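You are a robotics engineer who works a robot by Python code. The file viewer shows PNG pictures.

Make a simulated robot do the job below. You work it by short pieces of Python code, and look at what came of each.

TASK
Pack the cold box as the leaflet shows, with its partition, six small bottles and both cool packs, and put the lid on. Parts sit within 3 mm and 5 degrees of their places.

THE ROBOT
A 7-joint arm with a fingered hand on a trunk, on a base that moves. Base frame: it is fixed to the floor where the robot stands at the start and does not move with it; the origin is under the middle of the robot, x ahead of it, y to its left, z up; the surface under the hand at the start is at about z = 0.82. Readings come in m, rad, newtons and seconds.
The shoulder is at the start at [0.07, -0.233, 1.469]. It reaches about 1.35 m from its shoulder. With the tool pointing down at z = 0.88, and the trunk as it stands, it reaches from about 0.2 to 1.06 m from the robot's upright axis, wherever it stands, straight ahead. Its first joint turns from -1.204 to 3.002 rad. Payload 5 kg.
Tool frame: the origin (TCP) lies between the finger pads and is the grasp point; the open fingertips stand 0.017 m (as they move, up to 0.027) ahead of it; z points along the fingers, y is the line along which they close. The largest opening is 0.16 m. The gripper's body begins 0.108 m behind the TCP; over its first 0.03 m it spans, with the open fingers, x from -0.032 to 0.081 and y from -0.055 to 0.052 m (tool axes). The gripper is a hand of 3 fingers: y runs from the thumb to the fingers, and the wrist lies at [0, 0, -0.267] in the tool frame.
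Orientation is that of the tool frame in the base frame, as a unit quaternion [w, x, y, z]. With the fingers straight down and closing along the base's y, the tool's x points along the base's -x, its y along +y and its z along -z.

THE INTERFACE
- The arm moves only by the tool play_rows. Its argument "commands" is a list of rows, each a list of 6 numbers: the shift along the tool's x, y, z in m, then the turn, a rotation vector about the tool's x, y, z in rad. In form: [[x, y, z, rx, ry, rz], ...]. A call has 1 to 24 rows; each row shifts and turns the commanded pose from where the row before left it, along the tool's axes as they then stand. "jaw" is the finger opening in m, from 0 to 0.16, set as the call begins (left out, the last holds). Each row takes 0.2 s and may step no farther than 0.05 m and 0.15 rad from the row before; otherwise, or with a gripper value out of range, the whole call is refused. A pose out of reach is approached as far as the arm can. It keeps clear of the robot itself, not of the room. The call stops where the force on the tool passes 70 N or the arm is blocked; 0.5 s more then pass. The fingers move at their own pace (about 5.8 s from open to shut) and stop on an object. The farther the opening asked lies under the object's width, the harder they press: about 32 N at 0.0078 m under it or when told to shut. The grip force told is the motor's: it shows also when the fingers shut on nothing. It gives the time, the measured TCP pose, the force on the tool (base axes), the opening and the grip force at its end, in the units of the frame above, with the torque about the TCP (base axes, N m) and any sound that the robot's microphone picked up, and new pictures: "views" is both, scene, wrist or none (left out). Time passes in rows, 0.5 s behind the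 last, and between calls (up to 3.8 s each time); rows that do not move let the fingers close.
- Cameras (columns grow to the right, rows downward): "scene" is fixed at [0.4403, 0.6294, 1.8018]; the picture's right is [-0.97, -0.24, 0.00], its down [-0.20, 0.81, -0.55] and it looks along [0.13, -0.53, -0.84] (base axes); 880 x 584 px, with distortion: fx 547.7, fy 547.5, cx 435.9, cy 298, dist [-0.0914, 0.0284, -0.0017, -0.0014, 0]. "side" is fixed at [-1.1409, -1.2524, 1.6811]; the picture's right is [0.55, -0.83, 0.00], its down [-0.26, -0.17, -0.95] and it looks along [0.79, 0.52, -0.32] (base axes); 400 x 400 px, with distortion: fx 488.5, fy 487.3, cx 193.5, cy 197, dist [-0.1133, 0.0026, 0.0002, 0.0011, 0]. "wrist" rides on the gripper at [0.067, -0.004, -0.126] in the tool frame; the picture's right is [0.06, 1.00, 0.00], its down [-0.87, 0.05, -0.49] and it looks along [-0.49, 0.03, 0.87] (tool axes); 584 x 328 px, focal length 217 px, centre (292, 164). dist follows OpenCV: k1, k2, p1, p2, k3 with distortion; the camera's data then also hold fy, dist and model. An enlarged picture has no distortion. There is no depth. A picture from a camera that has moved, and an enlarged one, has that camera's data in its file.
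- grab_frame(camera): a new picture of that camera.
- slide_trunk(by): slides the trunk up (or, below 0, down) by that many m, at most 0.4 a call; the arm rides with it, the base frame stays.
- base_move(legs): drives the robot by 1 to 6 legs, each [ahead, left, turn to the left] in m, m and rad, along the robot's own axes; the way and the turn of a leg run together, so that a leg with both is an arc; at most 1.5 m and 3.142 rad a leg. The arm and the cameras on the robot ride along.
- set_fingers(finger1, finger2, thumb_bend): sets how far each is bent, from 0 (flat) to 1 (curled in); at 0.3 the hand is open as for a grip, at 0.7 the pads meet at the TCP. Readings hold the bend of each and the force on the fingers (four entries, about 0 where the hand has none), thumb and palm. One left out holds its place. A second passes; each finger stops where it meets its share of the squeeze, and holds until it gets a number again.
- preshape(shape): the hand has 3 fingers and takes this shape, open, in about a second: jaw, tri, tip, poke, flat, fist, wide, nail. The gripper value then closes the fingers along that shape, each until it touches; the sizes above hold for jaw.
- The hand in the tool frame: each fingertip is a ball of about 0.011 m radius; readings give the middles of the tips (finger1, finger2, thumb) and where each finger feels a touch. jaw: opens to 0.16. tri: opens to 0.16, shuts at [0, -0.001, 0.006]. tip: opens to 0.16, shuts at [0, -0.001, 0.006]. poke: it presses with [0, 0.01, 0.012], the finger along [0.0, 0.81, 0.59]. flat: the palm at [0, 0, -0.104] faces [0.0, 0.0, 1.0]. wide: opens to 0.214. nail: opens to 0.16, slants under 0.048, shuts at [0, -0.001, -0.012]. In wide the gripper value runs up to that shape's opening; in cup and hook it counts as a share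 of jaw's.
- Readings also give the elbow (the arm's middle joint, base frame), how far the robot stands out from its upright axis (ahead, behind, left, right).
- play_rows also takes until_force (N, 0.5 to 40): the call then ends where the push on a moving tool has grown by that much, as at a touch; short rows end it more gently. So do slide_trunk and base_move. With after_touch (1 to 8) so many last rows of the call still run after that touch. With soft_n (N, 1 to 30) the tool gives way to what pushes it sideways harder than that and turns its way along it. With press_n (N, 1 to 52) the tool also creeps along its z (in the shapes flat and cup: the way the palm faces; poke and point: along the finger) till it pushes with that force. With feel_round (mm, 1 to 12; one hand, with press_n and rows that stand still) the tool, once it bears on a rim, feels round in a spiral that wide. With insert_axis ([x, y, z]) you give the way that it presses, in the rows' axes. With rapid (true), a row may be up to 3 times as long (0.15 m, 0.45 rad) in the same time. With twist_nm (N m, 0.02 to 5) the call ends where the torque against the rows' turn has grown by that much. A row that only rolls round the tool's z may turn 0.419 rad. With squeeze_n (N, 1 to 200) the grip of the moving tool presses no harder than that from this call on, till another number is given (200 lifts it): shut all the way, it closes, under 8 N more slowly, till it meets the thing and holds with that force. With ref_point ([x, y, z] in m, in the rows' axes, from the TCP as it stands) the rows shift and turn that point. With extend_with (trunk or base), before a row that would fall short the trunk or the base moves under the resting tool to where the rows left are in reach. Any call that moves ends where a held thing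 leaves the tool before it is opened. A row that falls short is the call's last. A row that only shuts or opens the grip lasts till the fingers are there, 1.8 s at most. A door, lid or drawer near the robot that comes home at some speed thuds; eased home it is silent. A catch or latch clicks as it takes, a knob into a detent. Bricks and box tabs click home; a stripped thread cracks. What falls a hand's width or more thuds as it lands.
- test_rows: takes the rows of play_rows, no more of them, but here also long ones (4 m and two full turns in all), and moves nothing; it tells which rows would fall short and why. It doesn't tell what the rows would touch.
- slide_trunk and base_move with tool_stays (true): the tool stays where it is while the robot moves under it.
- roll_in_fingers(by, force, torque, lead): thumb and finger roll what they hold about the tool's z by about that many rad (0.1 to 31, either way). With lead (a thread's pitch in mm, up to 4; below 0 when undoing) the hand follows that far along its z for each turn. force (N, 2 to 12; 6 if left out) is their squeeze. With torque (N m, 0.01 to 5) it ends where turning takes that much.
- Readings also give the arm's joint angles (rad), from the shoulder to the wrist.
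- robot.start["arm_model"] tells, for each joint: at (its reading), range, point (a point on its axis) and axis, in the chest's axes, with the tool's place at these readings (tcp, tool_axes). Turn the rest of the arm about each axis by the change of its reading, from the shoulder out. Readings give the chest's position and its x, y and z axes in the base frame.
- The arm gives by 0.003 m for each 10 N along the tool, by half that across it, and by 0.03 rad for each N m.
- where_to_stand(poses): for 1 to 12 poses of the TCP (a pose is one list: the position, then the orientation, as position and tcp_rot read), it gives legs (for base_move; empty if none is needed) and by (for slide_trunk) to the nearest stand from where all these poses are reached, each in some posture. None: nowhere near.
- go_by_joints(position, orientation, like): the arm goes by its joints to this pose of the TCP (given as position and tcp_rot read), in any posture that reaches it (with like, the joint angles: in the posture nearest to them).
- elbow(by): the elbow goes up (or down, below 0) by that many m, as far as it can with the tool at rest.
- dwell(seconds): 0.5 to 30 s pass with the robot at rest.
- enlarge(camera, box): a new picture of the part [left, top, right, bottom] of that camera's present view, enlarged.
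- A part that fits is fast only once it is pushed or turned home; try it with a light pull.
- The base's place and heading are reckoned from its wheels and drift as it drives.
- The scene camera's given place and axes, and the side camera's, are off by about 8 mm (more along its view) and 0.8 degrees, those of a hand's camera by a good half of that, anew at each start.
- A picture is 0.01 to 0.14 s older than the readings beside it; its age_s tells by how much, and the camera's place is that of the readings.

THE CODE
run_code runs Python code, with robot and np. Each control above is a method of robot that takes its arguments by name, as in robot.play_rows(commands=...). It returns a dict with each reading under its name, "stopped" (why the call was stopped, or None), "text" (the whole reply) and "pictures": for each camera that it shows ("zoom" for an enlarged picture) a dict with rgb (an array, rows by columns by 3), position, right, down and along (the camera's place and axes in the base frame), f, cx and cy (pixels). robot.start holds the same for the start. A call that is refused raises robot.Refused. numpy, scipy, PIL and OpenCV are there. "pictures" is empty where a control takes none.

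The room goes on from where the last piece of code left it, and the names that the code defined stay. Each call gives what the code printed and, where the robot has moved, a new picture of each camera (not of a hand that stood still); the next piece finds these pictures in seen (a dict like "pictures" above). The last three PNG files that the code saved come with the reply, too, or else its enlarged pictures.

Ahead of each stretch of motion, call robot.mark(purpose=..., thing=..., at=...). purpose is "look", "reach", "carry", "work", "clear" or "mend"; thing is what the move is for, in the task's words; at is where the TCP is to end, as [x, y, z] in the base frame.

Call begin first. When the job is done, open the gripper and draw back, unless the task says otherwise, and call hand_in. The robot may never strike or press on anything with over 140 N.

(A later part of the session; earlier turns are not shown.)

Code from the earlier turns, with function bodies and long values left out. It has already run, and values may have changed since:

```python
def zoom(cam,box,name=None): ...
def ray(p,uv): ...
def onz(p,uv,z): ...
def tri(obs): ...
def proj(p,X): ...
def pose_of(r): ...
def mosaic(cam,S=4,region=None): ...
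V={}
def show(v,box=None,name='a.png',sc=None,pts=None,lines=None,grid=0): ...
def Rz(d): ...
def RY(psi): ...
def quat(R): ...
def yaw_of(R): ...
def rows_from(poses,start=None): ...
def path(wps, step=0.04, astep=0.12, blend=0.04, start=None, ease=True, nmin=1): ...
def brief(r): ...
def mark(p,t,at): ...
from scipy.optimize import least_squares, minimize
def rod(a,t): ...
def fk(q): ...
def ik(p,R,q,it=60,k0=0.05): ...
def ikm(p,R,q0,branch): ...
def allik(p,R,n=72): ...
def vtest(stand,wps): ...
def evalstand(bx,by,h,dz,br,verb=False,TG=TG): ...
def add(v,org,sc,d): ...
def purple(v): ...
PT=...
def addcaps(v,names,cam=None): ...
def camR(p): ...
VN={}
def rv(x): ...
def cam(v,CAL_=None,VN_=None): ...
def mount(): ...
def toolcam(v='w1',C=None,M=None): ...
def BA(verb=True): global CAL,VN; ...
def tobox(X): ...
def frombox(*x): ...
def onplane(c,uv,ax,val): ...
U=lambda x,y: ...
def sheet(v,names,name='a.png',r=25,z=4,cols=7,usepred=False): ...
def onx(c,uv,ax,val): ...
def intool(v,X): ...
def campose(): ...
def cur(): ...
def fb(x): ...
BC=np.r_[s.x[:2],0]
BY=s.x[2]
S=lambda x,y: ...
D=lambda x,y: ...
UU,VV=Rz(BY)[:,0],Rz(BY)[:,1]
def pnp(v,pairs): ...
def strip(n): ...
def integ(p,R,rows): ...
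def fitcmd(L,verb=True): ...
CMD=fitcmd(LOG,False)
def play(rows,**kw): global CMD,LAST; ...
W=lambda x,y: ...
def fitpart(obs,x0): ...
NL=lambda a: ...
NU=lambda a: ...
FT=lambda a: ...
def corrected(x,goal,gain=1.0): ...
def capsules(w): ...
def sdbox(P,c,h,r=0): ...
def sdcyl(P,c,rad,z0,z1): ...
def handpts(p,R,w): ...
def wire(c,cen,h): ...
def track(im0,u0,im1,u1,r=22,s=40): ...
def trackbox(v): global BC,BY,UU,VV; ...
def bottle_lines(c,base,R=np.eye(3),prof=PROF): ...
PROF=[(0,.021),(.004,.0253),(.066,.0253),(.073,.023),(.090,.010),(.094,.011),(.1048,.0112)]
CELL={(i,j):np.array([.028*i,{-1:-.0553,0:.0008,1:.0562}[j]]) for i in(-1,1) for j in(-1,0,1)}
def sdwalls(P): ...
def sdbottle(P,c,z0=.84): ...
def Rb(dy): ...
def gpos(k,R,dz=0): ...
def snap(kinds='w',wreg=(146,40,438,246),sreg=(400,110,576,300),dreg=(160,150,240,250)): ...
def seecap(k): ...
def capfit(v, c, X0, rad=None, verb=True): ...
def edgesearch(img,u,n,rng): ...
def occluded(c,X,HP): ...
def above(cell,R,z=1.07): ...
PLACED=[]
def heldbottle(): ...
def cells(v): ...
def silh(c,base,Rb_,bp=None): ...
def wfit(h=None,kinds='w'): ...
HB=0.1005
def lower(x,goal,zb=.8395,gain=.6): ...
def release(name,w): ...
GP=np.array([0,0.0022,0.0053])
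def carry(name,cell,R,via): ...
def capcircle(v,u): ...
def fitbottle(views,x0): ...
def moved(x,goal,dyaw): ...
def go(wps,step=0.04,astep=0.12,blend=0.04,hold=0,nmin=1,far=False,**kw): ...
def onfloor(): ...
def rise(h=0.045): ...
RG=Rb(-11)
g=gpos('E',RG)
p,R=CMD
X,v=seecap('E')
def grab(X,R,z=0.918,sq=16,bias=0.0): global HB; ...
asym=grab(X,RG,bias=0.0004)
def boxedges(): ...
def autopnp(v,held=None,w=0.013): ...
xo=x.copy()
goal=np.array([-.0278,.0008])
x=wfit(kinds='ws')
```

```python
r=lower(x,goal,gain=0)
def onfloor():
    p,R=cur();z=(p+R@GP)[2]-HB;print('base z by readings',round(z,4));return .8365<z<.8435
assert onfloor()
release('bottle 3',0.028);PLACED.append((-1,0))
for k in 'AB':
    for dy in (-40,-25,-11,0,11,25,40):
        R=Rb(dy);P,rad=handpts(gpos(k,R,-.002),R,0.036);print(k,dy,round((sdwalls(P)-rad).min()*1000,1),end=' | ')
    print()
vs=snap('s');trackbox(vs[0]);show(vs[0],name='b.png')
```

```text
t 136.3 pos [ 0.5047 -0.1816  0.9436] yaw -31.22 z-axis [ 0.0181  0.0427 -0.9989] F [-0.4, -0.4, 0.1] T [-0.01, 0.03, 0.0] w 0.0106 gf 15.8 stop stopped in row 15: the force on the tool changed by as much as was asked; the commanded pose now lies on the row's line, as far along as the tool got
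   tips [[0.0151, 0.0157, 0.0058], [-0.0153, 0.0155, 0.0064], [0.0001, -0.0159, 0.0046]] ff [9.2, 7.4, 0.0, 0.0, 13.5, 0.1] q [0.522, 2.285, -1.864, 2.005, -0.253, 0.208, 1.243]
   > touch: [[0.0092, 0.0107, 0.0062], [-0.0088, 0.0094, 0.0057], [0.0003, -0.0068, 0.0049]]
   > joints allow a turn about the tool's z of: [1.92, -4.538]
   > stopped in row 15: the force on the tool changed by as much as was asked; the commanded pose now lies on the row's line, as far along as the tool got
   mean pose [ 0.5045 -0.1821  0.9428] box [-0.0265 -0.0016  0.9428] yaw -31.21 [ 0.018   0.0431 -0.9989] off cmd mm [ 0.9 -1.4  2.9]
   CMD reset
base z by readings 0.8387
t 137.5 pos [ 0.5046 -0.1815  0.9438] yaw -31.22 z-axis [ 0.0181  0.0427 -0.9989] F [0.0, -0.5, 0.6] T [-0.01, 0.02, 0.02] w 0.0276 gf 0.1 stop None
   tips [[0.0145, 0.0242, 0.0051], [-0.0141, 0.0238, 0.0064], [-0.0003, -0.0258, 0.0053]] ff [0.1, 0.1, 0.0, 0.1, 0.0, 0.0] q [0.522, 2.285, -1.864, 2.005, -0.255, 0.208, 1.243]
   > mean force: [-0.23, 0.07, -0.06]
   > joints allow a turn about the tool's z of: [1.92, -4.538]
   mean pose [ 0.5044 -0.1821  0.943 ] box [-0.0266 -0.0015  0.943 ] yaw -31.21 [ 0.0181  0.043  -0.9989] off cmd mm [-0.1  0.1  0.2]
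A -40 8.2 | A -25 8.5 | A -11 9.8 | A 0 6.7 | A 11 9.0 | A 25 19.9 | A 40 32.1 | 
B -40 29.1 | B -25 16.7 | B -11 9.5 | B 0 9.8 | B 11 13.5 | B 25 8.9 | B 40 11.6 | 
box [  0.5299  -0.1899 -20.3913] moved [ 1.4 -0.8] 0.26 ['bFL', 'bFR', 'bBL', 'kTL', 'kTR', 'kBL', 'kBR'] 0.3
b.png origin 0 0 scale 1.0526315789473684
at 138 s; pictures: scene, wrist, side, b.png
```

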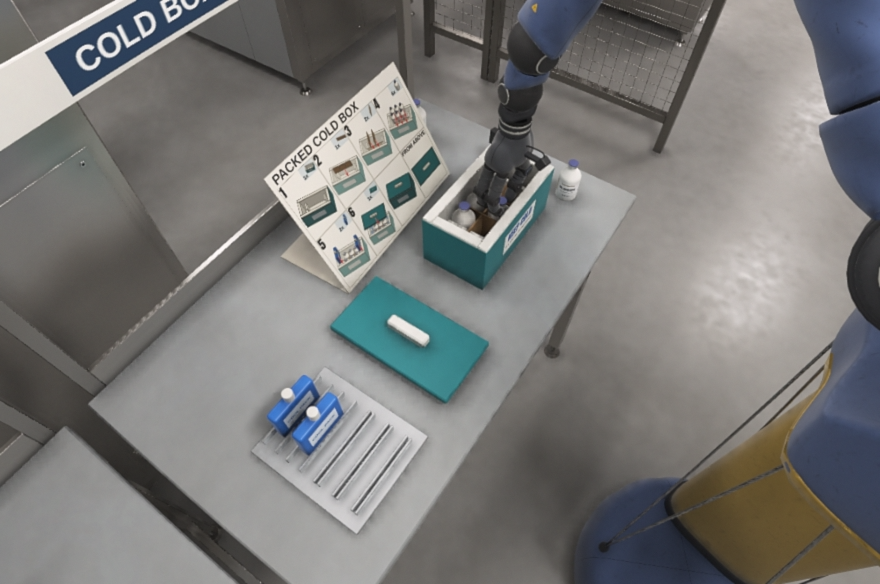

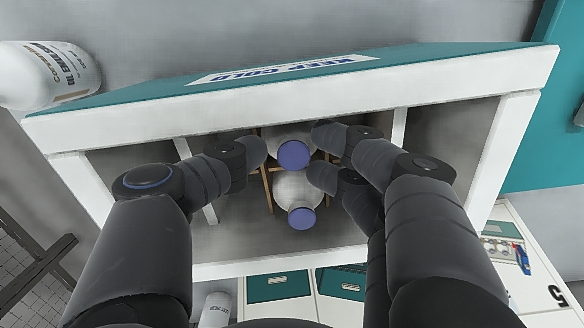

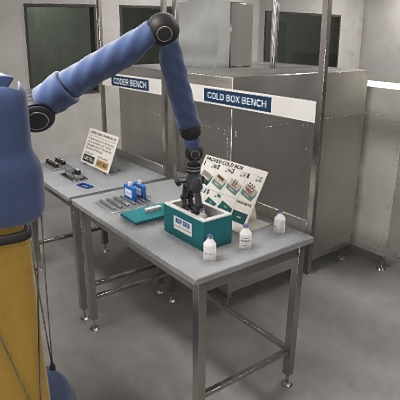

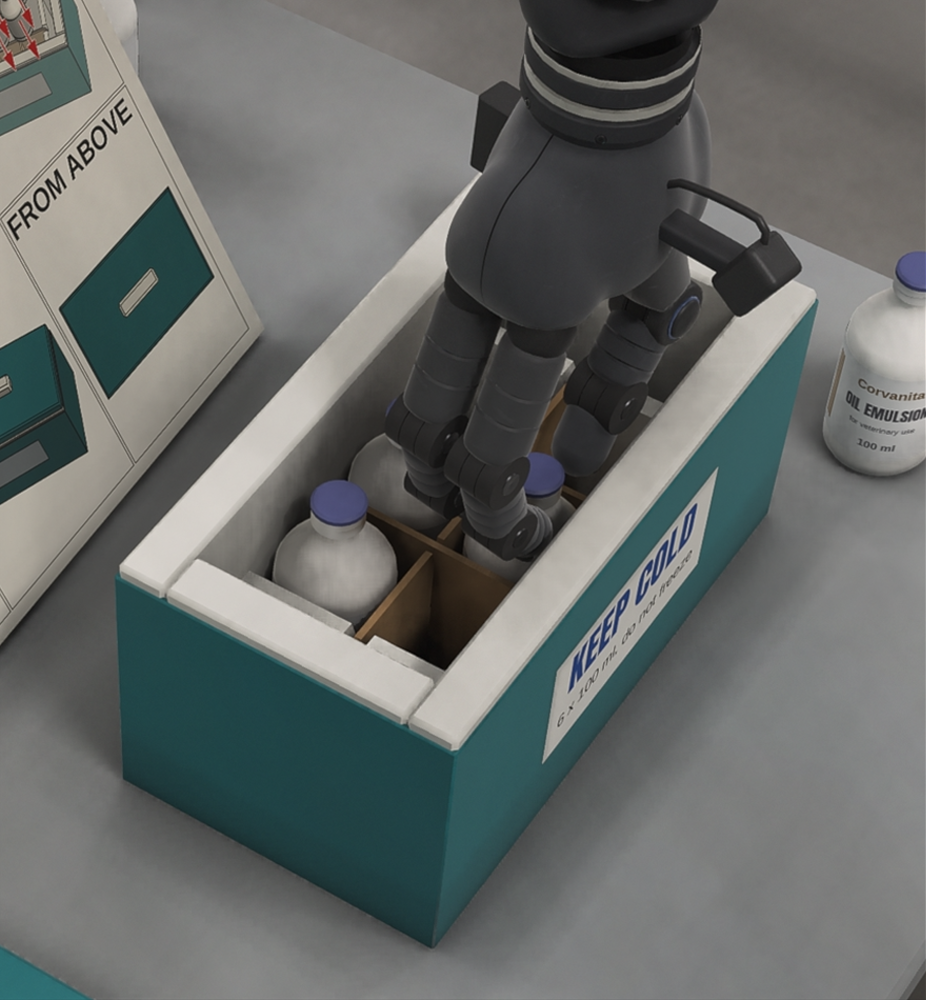

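```python
ZO=0.0018
def seecap(k):
    v,=snap('w');c=cam(v);u=proj(c,PT[k]);ce,st=min(purple(v),key=lambda t:np.linalg.norm(t[0]-u));X=onz(c,ce,0.9233+ZO)
    print('cap',k,X,'vs map mm',((X-PT[k])*1000).round(1),st[2:],'size*dist',np.sqrt(st[4])*((X-c['position'])@c['along']));show(v,sc=.9,lines=bottle_lines(c,np.r_[X[:2],.82+ZO],prof=PROF));return X,v
for v_,k in (('w21','D'),('w29','F'),('w36','E')):
    c=cam(v_);ce,st=min(purple(v_),key=lambda t:np.linalg.norm(t[0]-proj(c,PT[k])));print(k,np.sqrt(st[4])*((onz(c,ce,.9233)-c['position'])@c['along']))
def grab(X,R,z=0.918,sq=16,bias=0.0):
    global HB
    G=GP+[bias,0,0];pc,Rc_=campose();p,Rm=cur();t=np.r_[X[:2],z+ZO]-R@(G+[.0008,0,0]);t[:2]+=(p-pc)[:2]
    r=go([(t,Rm)],step=0.01)
    assert np.linalg.norm(r['contact_force'])<3
    v,=snap('w',wreg=(220,110,366,192));c=cam(v);uc,rc=capcircle(v,proj(c,X));X2=onz(c,uc,.9233+ZO);pc,Rc_=campose()
    e=X2-(pc+Rc_@G);e[2]=0;e=Rc_.T@e;print('cap in tool',Rc_.T@(X2-pc),'err mm',(e*1000).round(1),uc+[296,280],rc)
    if abs(e[0])>0.0013 or abs(e[1])>0.002: play([[*map(float,e),0,0,0]],jaw=0.027)
    r=play([[0]*6]*2,jaw=0.0,squeeze_n=sq)
    p,Rm=cur();HB=(p+Rm@GP)[2]-.82-ZO;print('HB',HB);ff=r['finger forces']
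    assert min(ff[0],ff[1],ff[4])>3 and 0.008<r['gripper_width']<0.02 and HB<0.1015
    asym=r['fingertips'][0][1]-r['fingertips'][1][1];print('asym',asym);return asym
RG=Rb(10);g=gpos('B',RG)+VV*0.002;p,R=CMD
mark('reach','bottle 4',g)
go([(p+[0,0,0.062],R),(g+[0,0,0.08],RG),(g+[0,0,0.03],RG)],step=0.03,blend=0.03,far=True,jaw=0.036)
X,v=seecap('B')
```

```text
D 17.04776245305471
F 17.098475331376886
E 17.09324051107454
rows 13
t 140.6 pos [ 0.5379 -0.423   0.9532] yaw -10.68 z-axis [ 0.0104  0.0472 -0.9988] F [-0.1, 0.1, 0.9] T [0.03, 0.01, -0.03] w 0.0351 gf 0.0 stop None
   tips [[0.0146, 0.0278, 0.0056], [-0.0154, 0.0279, 0.0059], [0.0, -0.0301, 0.0052]] ff [0.0, 0.0, 0.1, 0.0, 0.0, 0.0] q [0.62, 2.196, -2.175, 1.499, -0.079, 0.593, 0.75]
   > joints allow a turn about the tool's z of: [2.967, -4.363]
   mean pose [ 0.538  -0.4236  0.9537] box [ 0.089  -0.2162  0.9537] yaw -10.72 [ 0.0102  0.0463 -0.9989] off cmd mm [-1.8 -0.5 -1. ]
cap B [ 0.5385 -0.4207  0.9251] vs map mm [-1.1  1.8  1.9] [ 112  108 9569] size*dist 16.817868092584618
a.png origin 0 0 scale 0.9
at 141 s; pictures: scene, wrist, side, a.png
```

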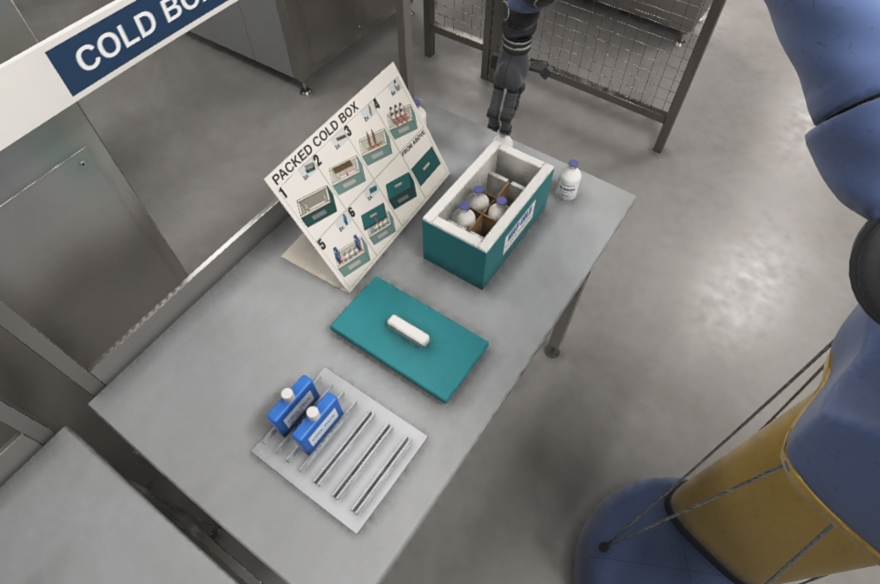

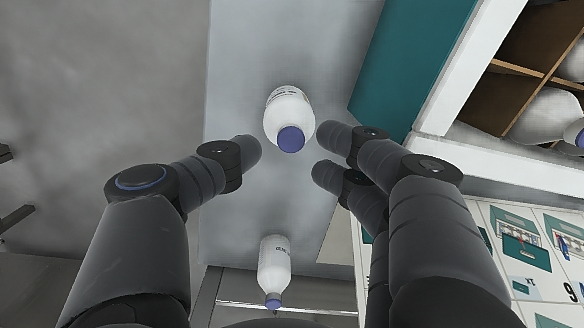

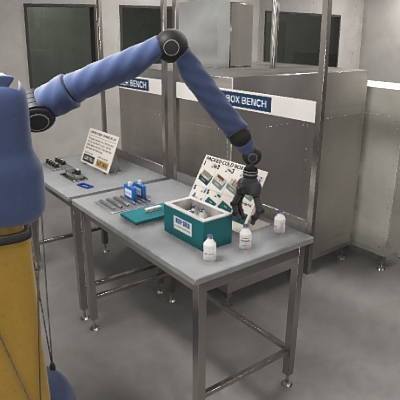

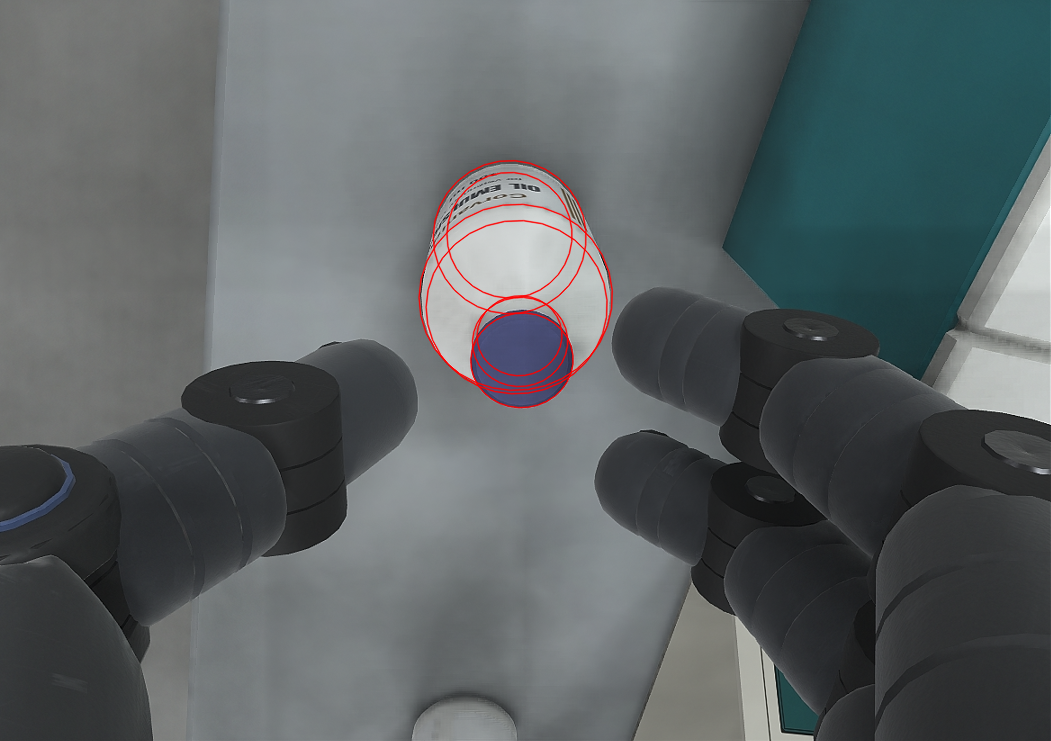

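```python
ZO=0.0;c=cam(v);X=onz(c,proj(c,X),.9233)
asym=grab(X,RG,bias=-0.0003)
assert -0.009<asym<0.004
def carry(name,cell,R,via,up=0.115):
    mark('carry',name,frombox(*CELL[cell],0.944));p,R0_=CMD
    go([(p+[0,0,up],R0_)]+[(frombox(*w),R) for w in via]+[(above(cell,R,0.968+HB),R)],step=0.03,blend=0.04,far=True)
carry('bottle 4',(1,-1),RG,[(0.045,-0.10,1.085)],up=0.16)
x=wfit(kinds='wsd')
```

```text
t 141.9 pos [ 0.5382 -0.4249  0.9211] yaw -10.68 z-axis [ 0.0104  0.0472 -0.9988] F [0.1, -0.2, -0.4] T [0.0, 0.0, 0.04] w 0.0351 gf 0.1 stop None
   tips [[0.0146, 0.0278, 0.0056], [-0.0154, 0.0279, 0.0059], [0.0, -0.0301, 0.0052]] ff [0.0, 0.1, 0.0, 0.0, 0.1, 0.0] q [0.667, 2.155, -2.222, 1.478, -0.07, 0.567, 0.756]
   > joints allow a turn about the tool's z of: [2.967, -4.363]
   mean pose [ 0.538  -0.4244  0.9209] box [ 0.0893 -0.2169  0.9209] yaw -10.71 [ 0.0105  0.0464 -0.9989] off cmd mm [-2.  -1.8 -2.9]
cap in tool [-0.0009  0.0028 -0.0025] err mm [-0.6  0.3  0. ] [581.7928 478.9474] 67.27658081054688
t 143.8 pos [ 0.5381 -0.4248  0.9214] yaw -10.68 z-axis [ 0.0104  0.0472 -0.9988] F [0.9, -0.5, 0.5] T [0.02, -0.01, -0.01] w 0.0097 gf 13.1 stop None
   tips [[0.0152, 0.0152, 0.0058], [-0.0145, 0.0181, 0.0061], [-0.0003, -0.0148, 0.0054]] ff [7.3, 7.0, 0.0, 0.1, 10.7, 0.1] q [0.667, 2.155, -2.222, 1.478, -0.07, 0.569, 0.756]
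   > mean force: [0.08, 0.11, -0.06]
   > touch: [[0.0085, 0.0124, 0.0092], [-0.0081, 0.0127, 0.0072], [0.0005, -0.0058, 0.0056]]
   > joints allow a turn about the tool's z of: [2.967, -4.363]
   mean pose [ 0.538  -0.4243  0.9211] box [ 0.0893 -0.2169  0.9211] yaw -10.71 [ 0.0103  0.0468 -0.9989] off cmd mm [-2.1 -1.7 -2.6]
HB 0.09591782694039663
asym -0.0029000000000000015
rows 12
t 146.7 pos [ 0.5343 -0.2501  1.0688] yaw -10.68 z-axis [ 0.0101  0.0433 -0.999 ] F [1.2, -0.6, -1.5] T [0.02, 0.02, 0.03] w 0.0097 gf 15.9 stop None
   tips [[0.0152, 0.0152, 0.0058], [-0.0148, 0.0165, 0.0061], [-0.0002, -0.0138, 0.0052]] ff [9.7, 9.5, 0.0, 0.1, 15.3, 0.0] q [0.36, 2.423, -1.803, 1.901, -0.187, 0.483, 0.873]
   > touch: [[0.0085, 0.0106, 0.0075], [-0.0084, 0.0138, 0.007], [0.0002, -0.0057, 0.0045]]
   > joints allow a turn about the tool's z of: [2.443, -4.363]
   mean pose [ 0.5346 -0.2502  1.0685] box [ 0.0255 -0.0549  1.0685] yaw -10.67 [ 0.0101  0.0435 -0.999 ] off cmd mm [-1.6  0.6 -0.6]
autopnp [ 0.0008 -0.002  -0.0029] [ 0.0001 -0.0001 -0.0008] 82 med 0.12
{(0, -0.04): -0.0274, (0, -0.02): -0.0276, (0, 0.015): -0.0278, (1, -0.04): 0.0294, (1, -0.02): 0.0288, (1, 0.015): 0.0276}
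a.png origin 0 0 scale 0.7
bottle base [ 0.0291 -0.0556  0.9677] rot deg(u,v) [-2.577  -2.5755] n {'w44': 37, 's44': 41, 'd44': 44} med res 0.49 cap res [0.3 0.4] 67.3
at 147 s; pictures: scene, wrist, side, a.png, c.png
```

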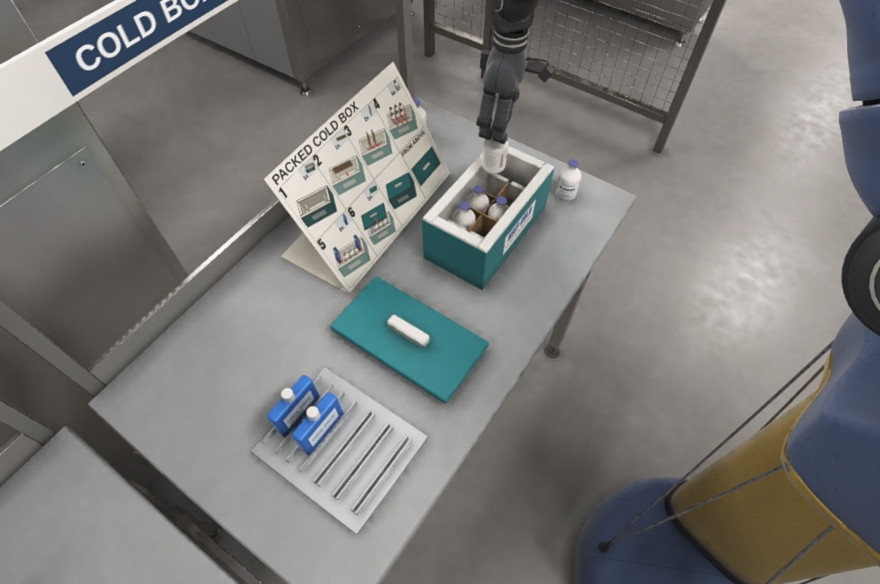

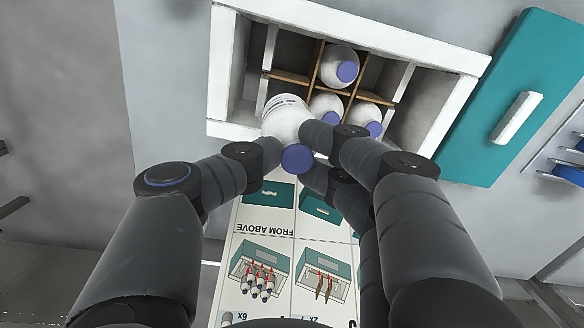

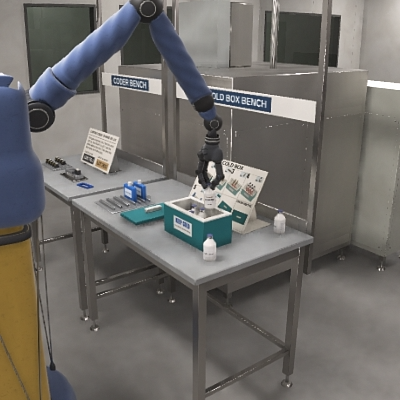

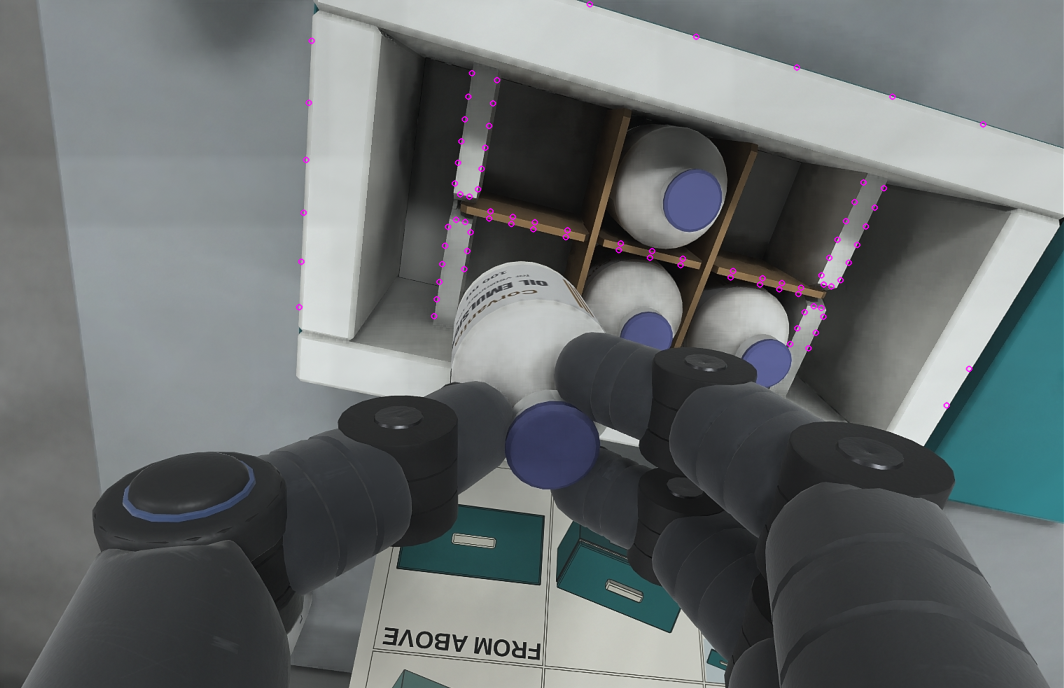

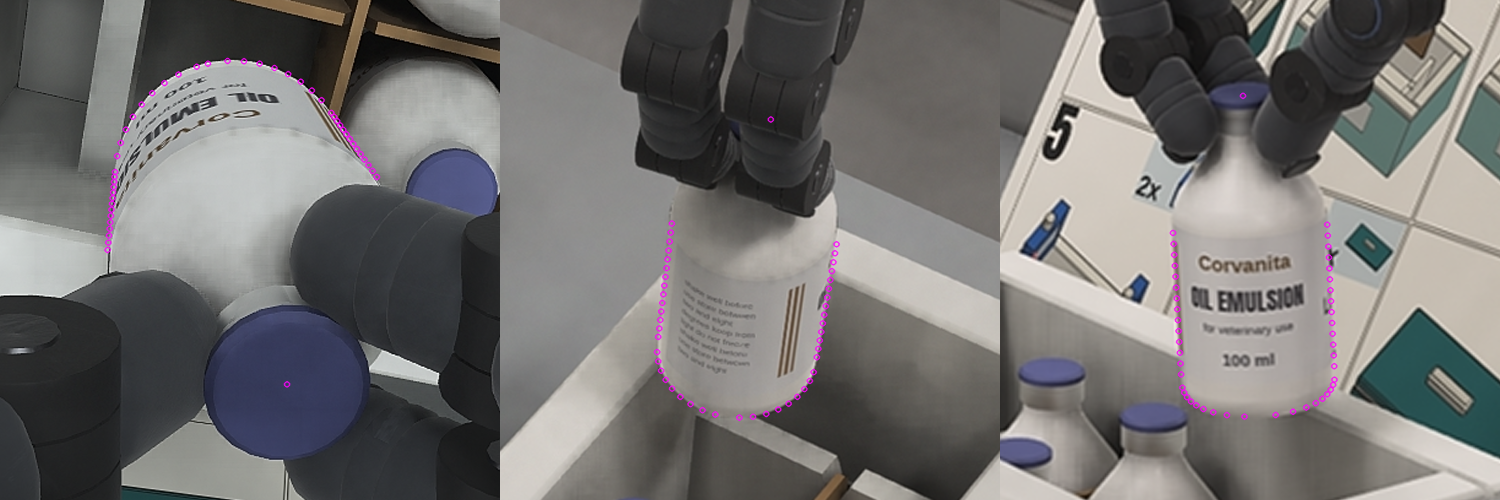

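```python
def room(x,goal,gain,dyaw=0,ws=(0.011,0.022)):
    p,R=corrected(x,(*goal,.84),gain);b=frombox(*goal,0);p=b+Rz(dyaw)@(p-b);R=Rz(dyaw)@R;p=p+VN[[v for v in V if v[0]=='w'][-1]][:3];o=[]
    for w in ws:
        P,rad=handpts(p,R,w);o+=[(sdwalls(P)-rad).min(),min((sdbottle(P,CELL[k])-rad).min() for k in PLACED)]
    return (np.array(o)*1000).round(1)
goal=np.array([.0277,-.0556])
for dy in (-4,-2,0,2,4): print(dy,room(x,goal,.95,dy))
assert room(x,goal,.95).min()>0.5
r=go([corrected(x,(goal[0]-.0005,goal[1],.960),.95),corrected(x,(*goal,.917),.95)],step=0.011,astep=0.03,blend=0.004)
x=wfit(kinds='ws')
```

```text
-4 [1.2 6.5 1.8 2.3]
-2 [1.7 6.4 2.5 2.2]
0 [2.2 5.9 3.2 2. ]
2 [2.8 5.6 2.9 1.8]
4 [2.5 5.2 1.2 1.2]
t 148.4 pos [ 0.5345 -0.2557  1.0195] yaw -10.43 z-axis [-0.015   0.0996 -0.9949] F [0.7, -0.2, -0.7] T [-0.02, 0.04, 0.0] w 0.0097 gf 15.8 stop None
   tips [[0.0152, 0.0152, 0.0058], [-0.0148, 0.0165, 0.0061], [0.001, -0.015, 0.0049]] ff [10.1, 9.3, 0.0, 0.0, 15.7, 0.1] q [0.417, 2.34, -1.868, 1.838, -0.159, 0.511, 0.853]
   > touch: [[0.0084, 0.0115, 0.0074], [-0.0094, 0.0132, 0.0069], [0.0002, -0.006, 0.0054]]
   > joints allow a turn about the tool's z of: [2.443, -4.363]
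   mean pose [ 0.5346 -0.2559  1.0202] box [ 0.0274 -0.0602  1.0202] yaw -10.44 [-0.0146  0.0999 -0.9949] off cmd mm [-2.  -0.1  2.1]
autopnp [ 0.0006 -0.0018 -0.0034] [ 0.0001 -0.     -0.0001] 70 med 0.08
{(0, -0.04): -0.0274, (0, -0.02): -0.0274, (0, 0.015): -0.0276, (1, -0.04): 0.0294, (1, -0.02): 0.0288, (1, 0.015): 0.0276}
a.png origin 0 0 scale 0.7
bottle base [ 0.0265 -0.0566  0.9193] rot deg(u,v) [-0.1379  0.0365] n {'w45': 37, 's45': 46} med res 0.43 cap res [0.2 0.2] 67.1
at 148 s; pictures: scene, wrist, side, a.png, c.png
```

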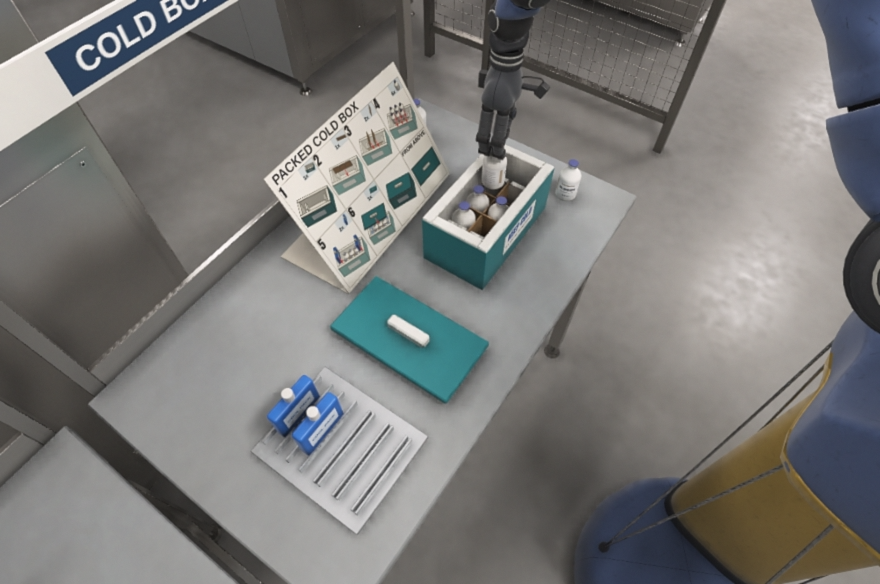

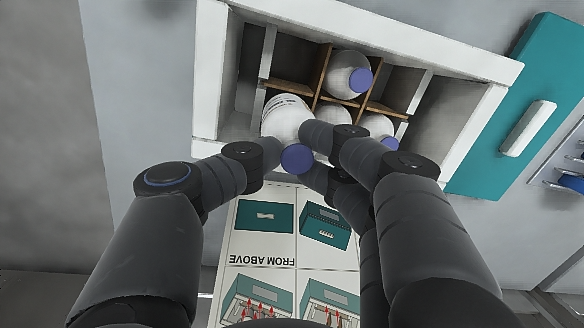

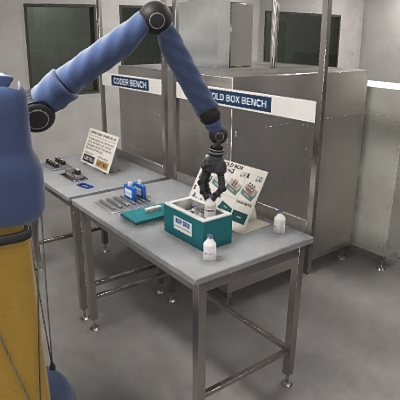

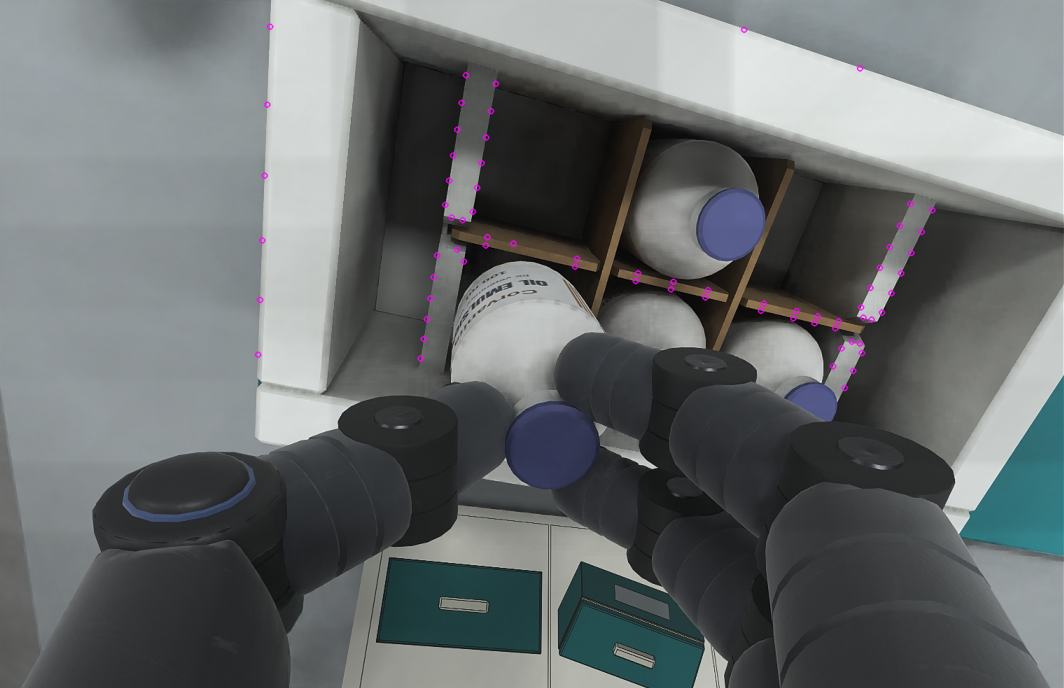

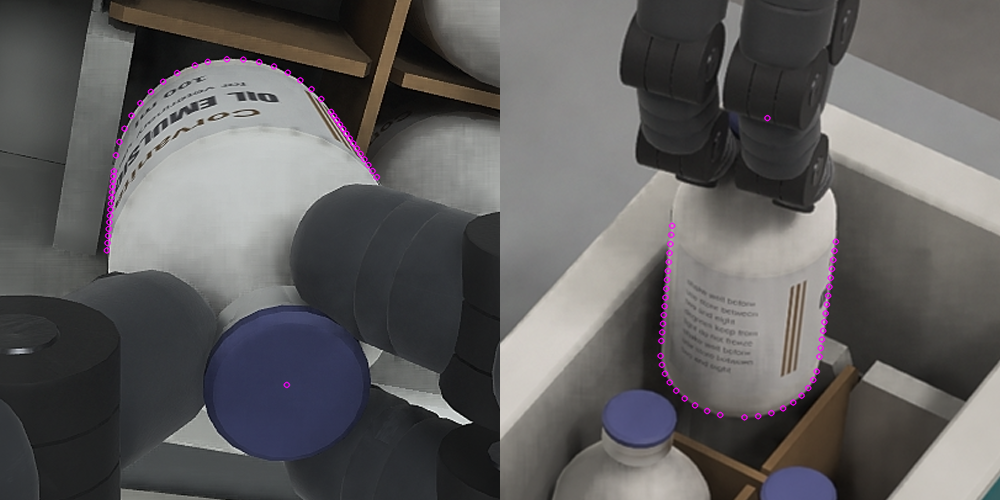

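```python
r=lower(x,goal,zb=.8385,gain=0)
assert onfloor()
release('bottle 4',0.022);PLACED.append((1,-1))
vs=snap('ws',wreg=(100,0,480,246));show(vs[0],sc=.7);trackbox(vs[1]);show(vs[1],name='b.png')
```

```text
t 152.6 pos [ 0.5351 -0.2555  0.9409] yaw -10.42 z-axis [-0.0132  0.0974 -0.9952] F [-1.0, -1.2, -0.4] T [0.0, 0.0, 0.02] w 0.0097 gf 16.2 stop stopped in row 15: the force on the tool changed by as much as was asked; the commanded pose now lies on the row's line, as far along as the tool got
   tips [[0.0152, 0.0152, 0.0058], [-0.0148, 0.0165, 0.0061], [0.001, -0.015, 0.0049]] ff [9.8, 9.1, 0.0, 0.0, 14.9, 0.1] q [0.468, 2.222, -1.943, 1.798, -0.115, 0.428, 0.864]
   > touch: [[0.0093, 0.0113, 0.0078], [-0.0094, 0.0128, 0.0071], [0.0005, -0.0057, 0.0065]]
   > joints allow a turn about the tool's z of: [2.443, -4.189]
   > stopped in row 15: the force on the tool changed by as much as was asked; the commanded pose now lies on the row's line, as far along as the tool got
   mean pose [ 0.5347 -0.256   0.9403] box [ 0.0275 -0.0602  0.9403] yaw -10.43 [-0.0132  0.0979 -0.9951] off cmd mm [-2.2 -0.1  1.9]
   CMD reset
base z by readings 0.8393
t 154.1 pos [ 0.5347 -0.2553  0.9405] yaw -10.42 z-axis [-0.0132  0.0974 -0.9952] F [0.0, 0.1, 0.6] T [-0.02, -0.02, -0.02] w 0.0212 gf 0.1 stop None
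   tips [[0.0148, 0.0221, 0.0072], [-0.0158, 0.022, 0.006], [0.0003, -0.0238, 0.0059]] ff [0.1, 0.0, 0.0, 0.0, 0.1, 0.0] q [0.468, 2.222, -1.944, 1.798, -0.115, 0.426, 0.864]
   > mean force: [-0.01, 0.05, -0.26]
   > joints allow a turn about the tool's z of: [2.443, -4.189]
   mean pose [ 0.5342 -0.2558  0.9399] box [ 0.027  -0.0602  0.9399] yaw -10.43 [-0.0131  0.0979 -0.9951] off cmd mm [-0.4  0.2 -0.4]
a.png origin 0 0 scale 0.7
box [  0.5299  -0.1899 -20.3999] moved [ 1.3 -0.8] 0.25 ['bFL', 'bFR', 'bBL', 'kTL', 'kTR', 'kBL', 'kBR'] 0.3
b.png origin 0 0 scale 1.0526315789473684
at 154 s; pictures: scene, wrist, side, a.png, b.png
```

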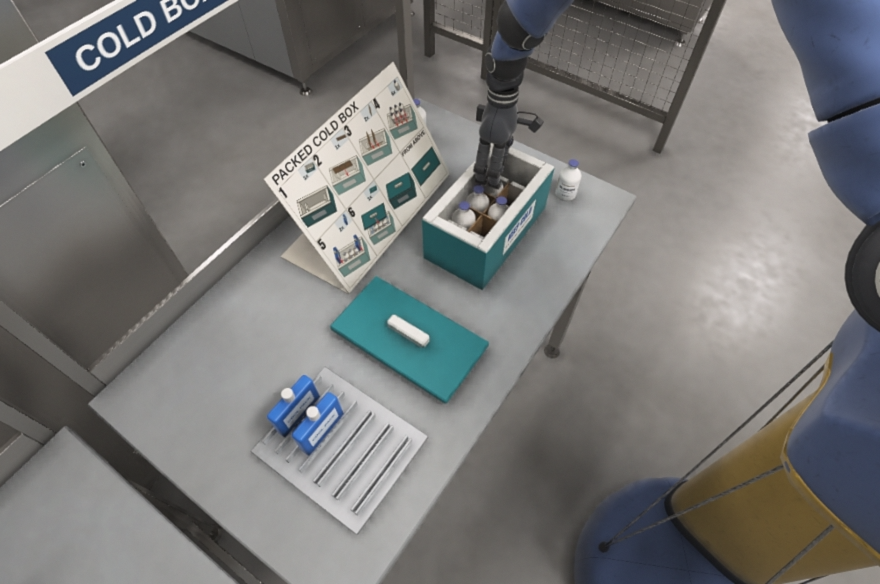

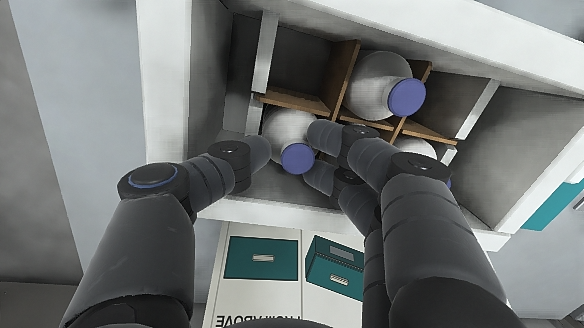

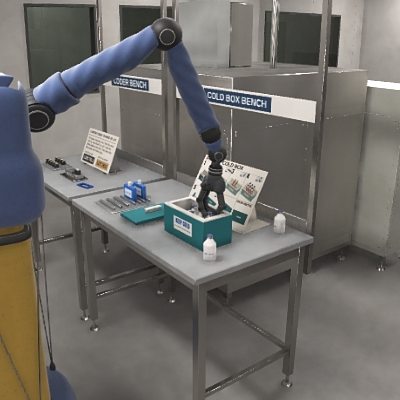

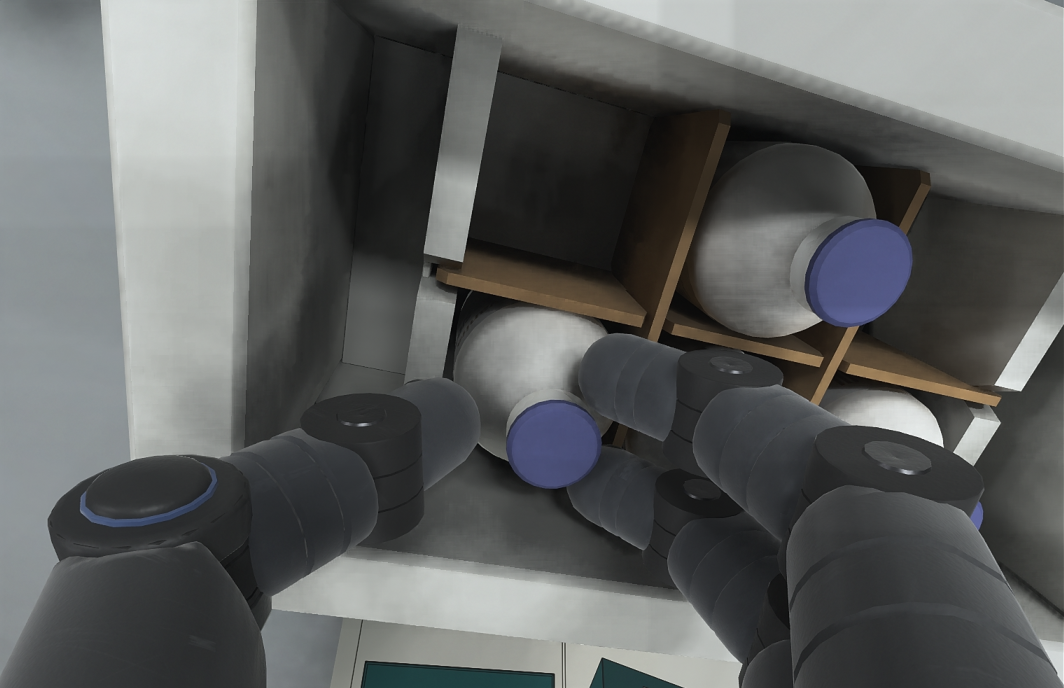

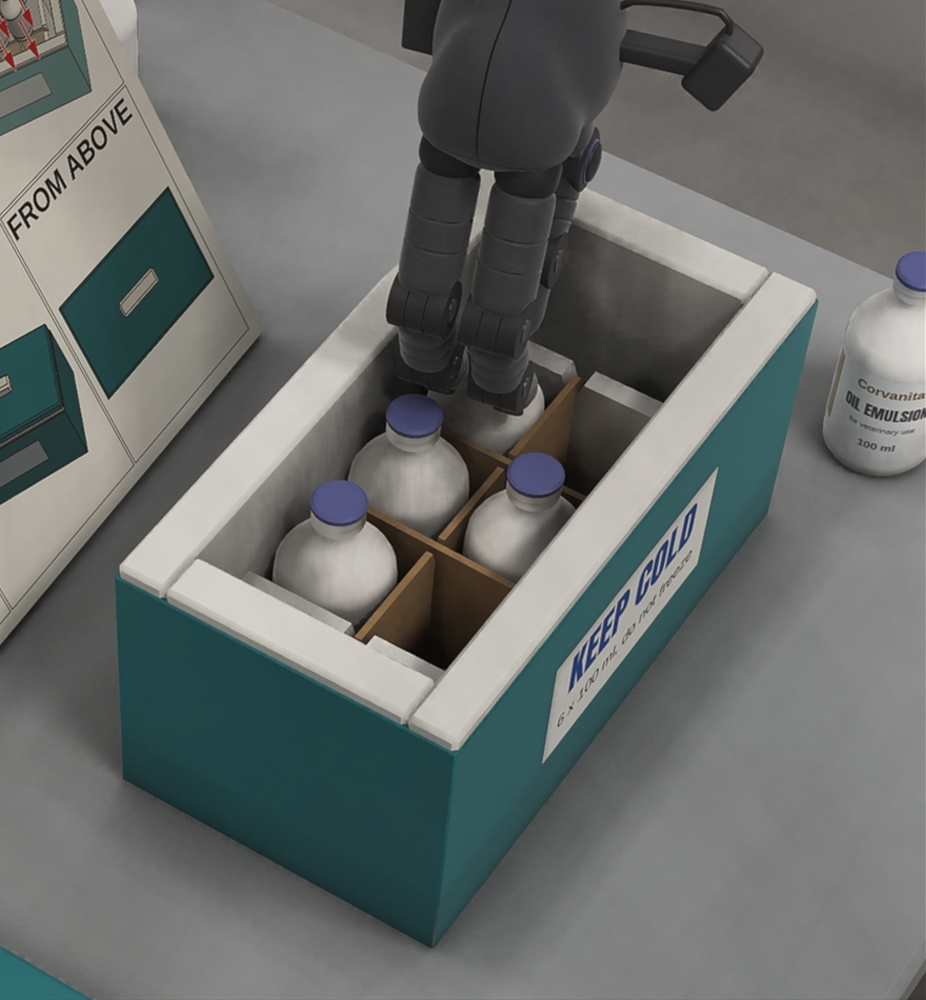

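```python
rise(0.05)
RG=Rb(-11);g=gpos('C',RG)+VV*0.0015;p,R=CMD
mark('reach','bottle 5',g)
go([(frombox(0.06,-0.14,1.005),Rb(4)),(frombox(0.15,-0.225,0.995),RG),(g+[0,0,0.045]-VV*0.028-UU*0.01,RG),(g+[0,0,0.032],RG)],step=0.03,blend=0.04,far=True,jaw=0.036)
X,v=seecap('C')
```

```text
t 155.3 pos [ 0.5376 -0.2554  0.9907] yaw -10.42 z-axis [-0.0132  0.0974 -0.9952] F [0.2, 0.4, 0.0] T [-0.03, 0.03, 0.01] w 0.0212 gf 0.0 stop None
   tips [[0.0148, 0.0221, 0.0072], [-0.0158, 0.022, 0.006], [0.0003, -0.0238, 0.0059]] ff [0.0, 0.0, 0.0, 0.0, 0.1, 0.2] q [0.428, 2.295, -1.89, 1.822, -0.14, 0.48, 0.86]
   > joints allow a turn about the tool's z of: [2.443, -4.363]
   mean pose [ 0.5373 -0.2554  0.9903] box [ 0.0298 -0.0588  0.9903] yaw -10.44 [-0.0136  0.099  -0.995 ] off cmd mm [ 2.6  0.6 -0. ]
rows 15
t 158.8 pos [ 0.7741 -0.4764  0.9567] yaw -31.33 z-axis [ 0.0136  0.0336 -0.9993] F [0.7, -0.2, 0.1] T [-0.01, -0.02, -0.01] w 0.0335 gf 0.0 stop None
   tips [[0.0149, 0.0295, 0.0071], [-0.0152, 0.029, 0.006], [-0.0004, -0.0288, 0.0052]] ff [0.0, 0.0, 0.0, 0.0, 0.0, 0.0] q [0.805, 1.855, -2.229, 0.773, -0.234, 0.99, 1.124]
   > joints allow a turn about the tool's z of: [2.618, -4.712]
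   mean pose [ 0.7736 -0.4768  0.9562] box [ 0.3284 -0.184   0.9562] yaw -31.35 [ 0.0137  0.034  -0.9993] off cmd mm [ 2.4 -0.1 -0.5]
cap C [ 0.7719 -0.4747  0.9233] vs map mm [ 0.   1.5 -0. ] [ 111  109 9619] size*dist 17.04262471741001
a.png origin 0 0 scale 0.9
at 159 s; pictures: scene, wrist, side, a.png
```

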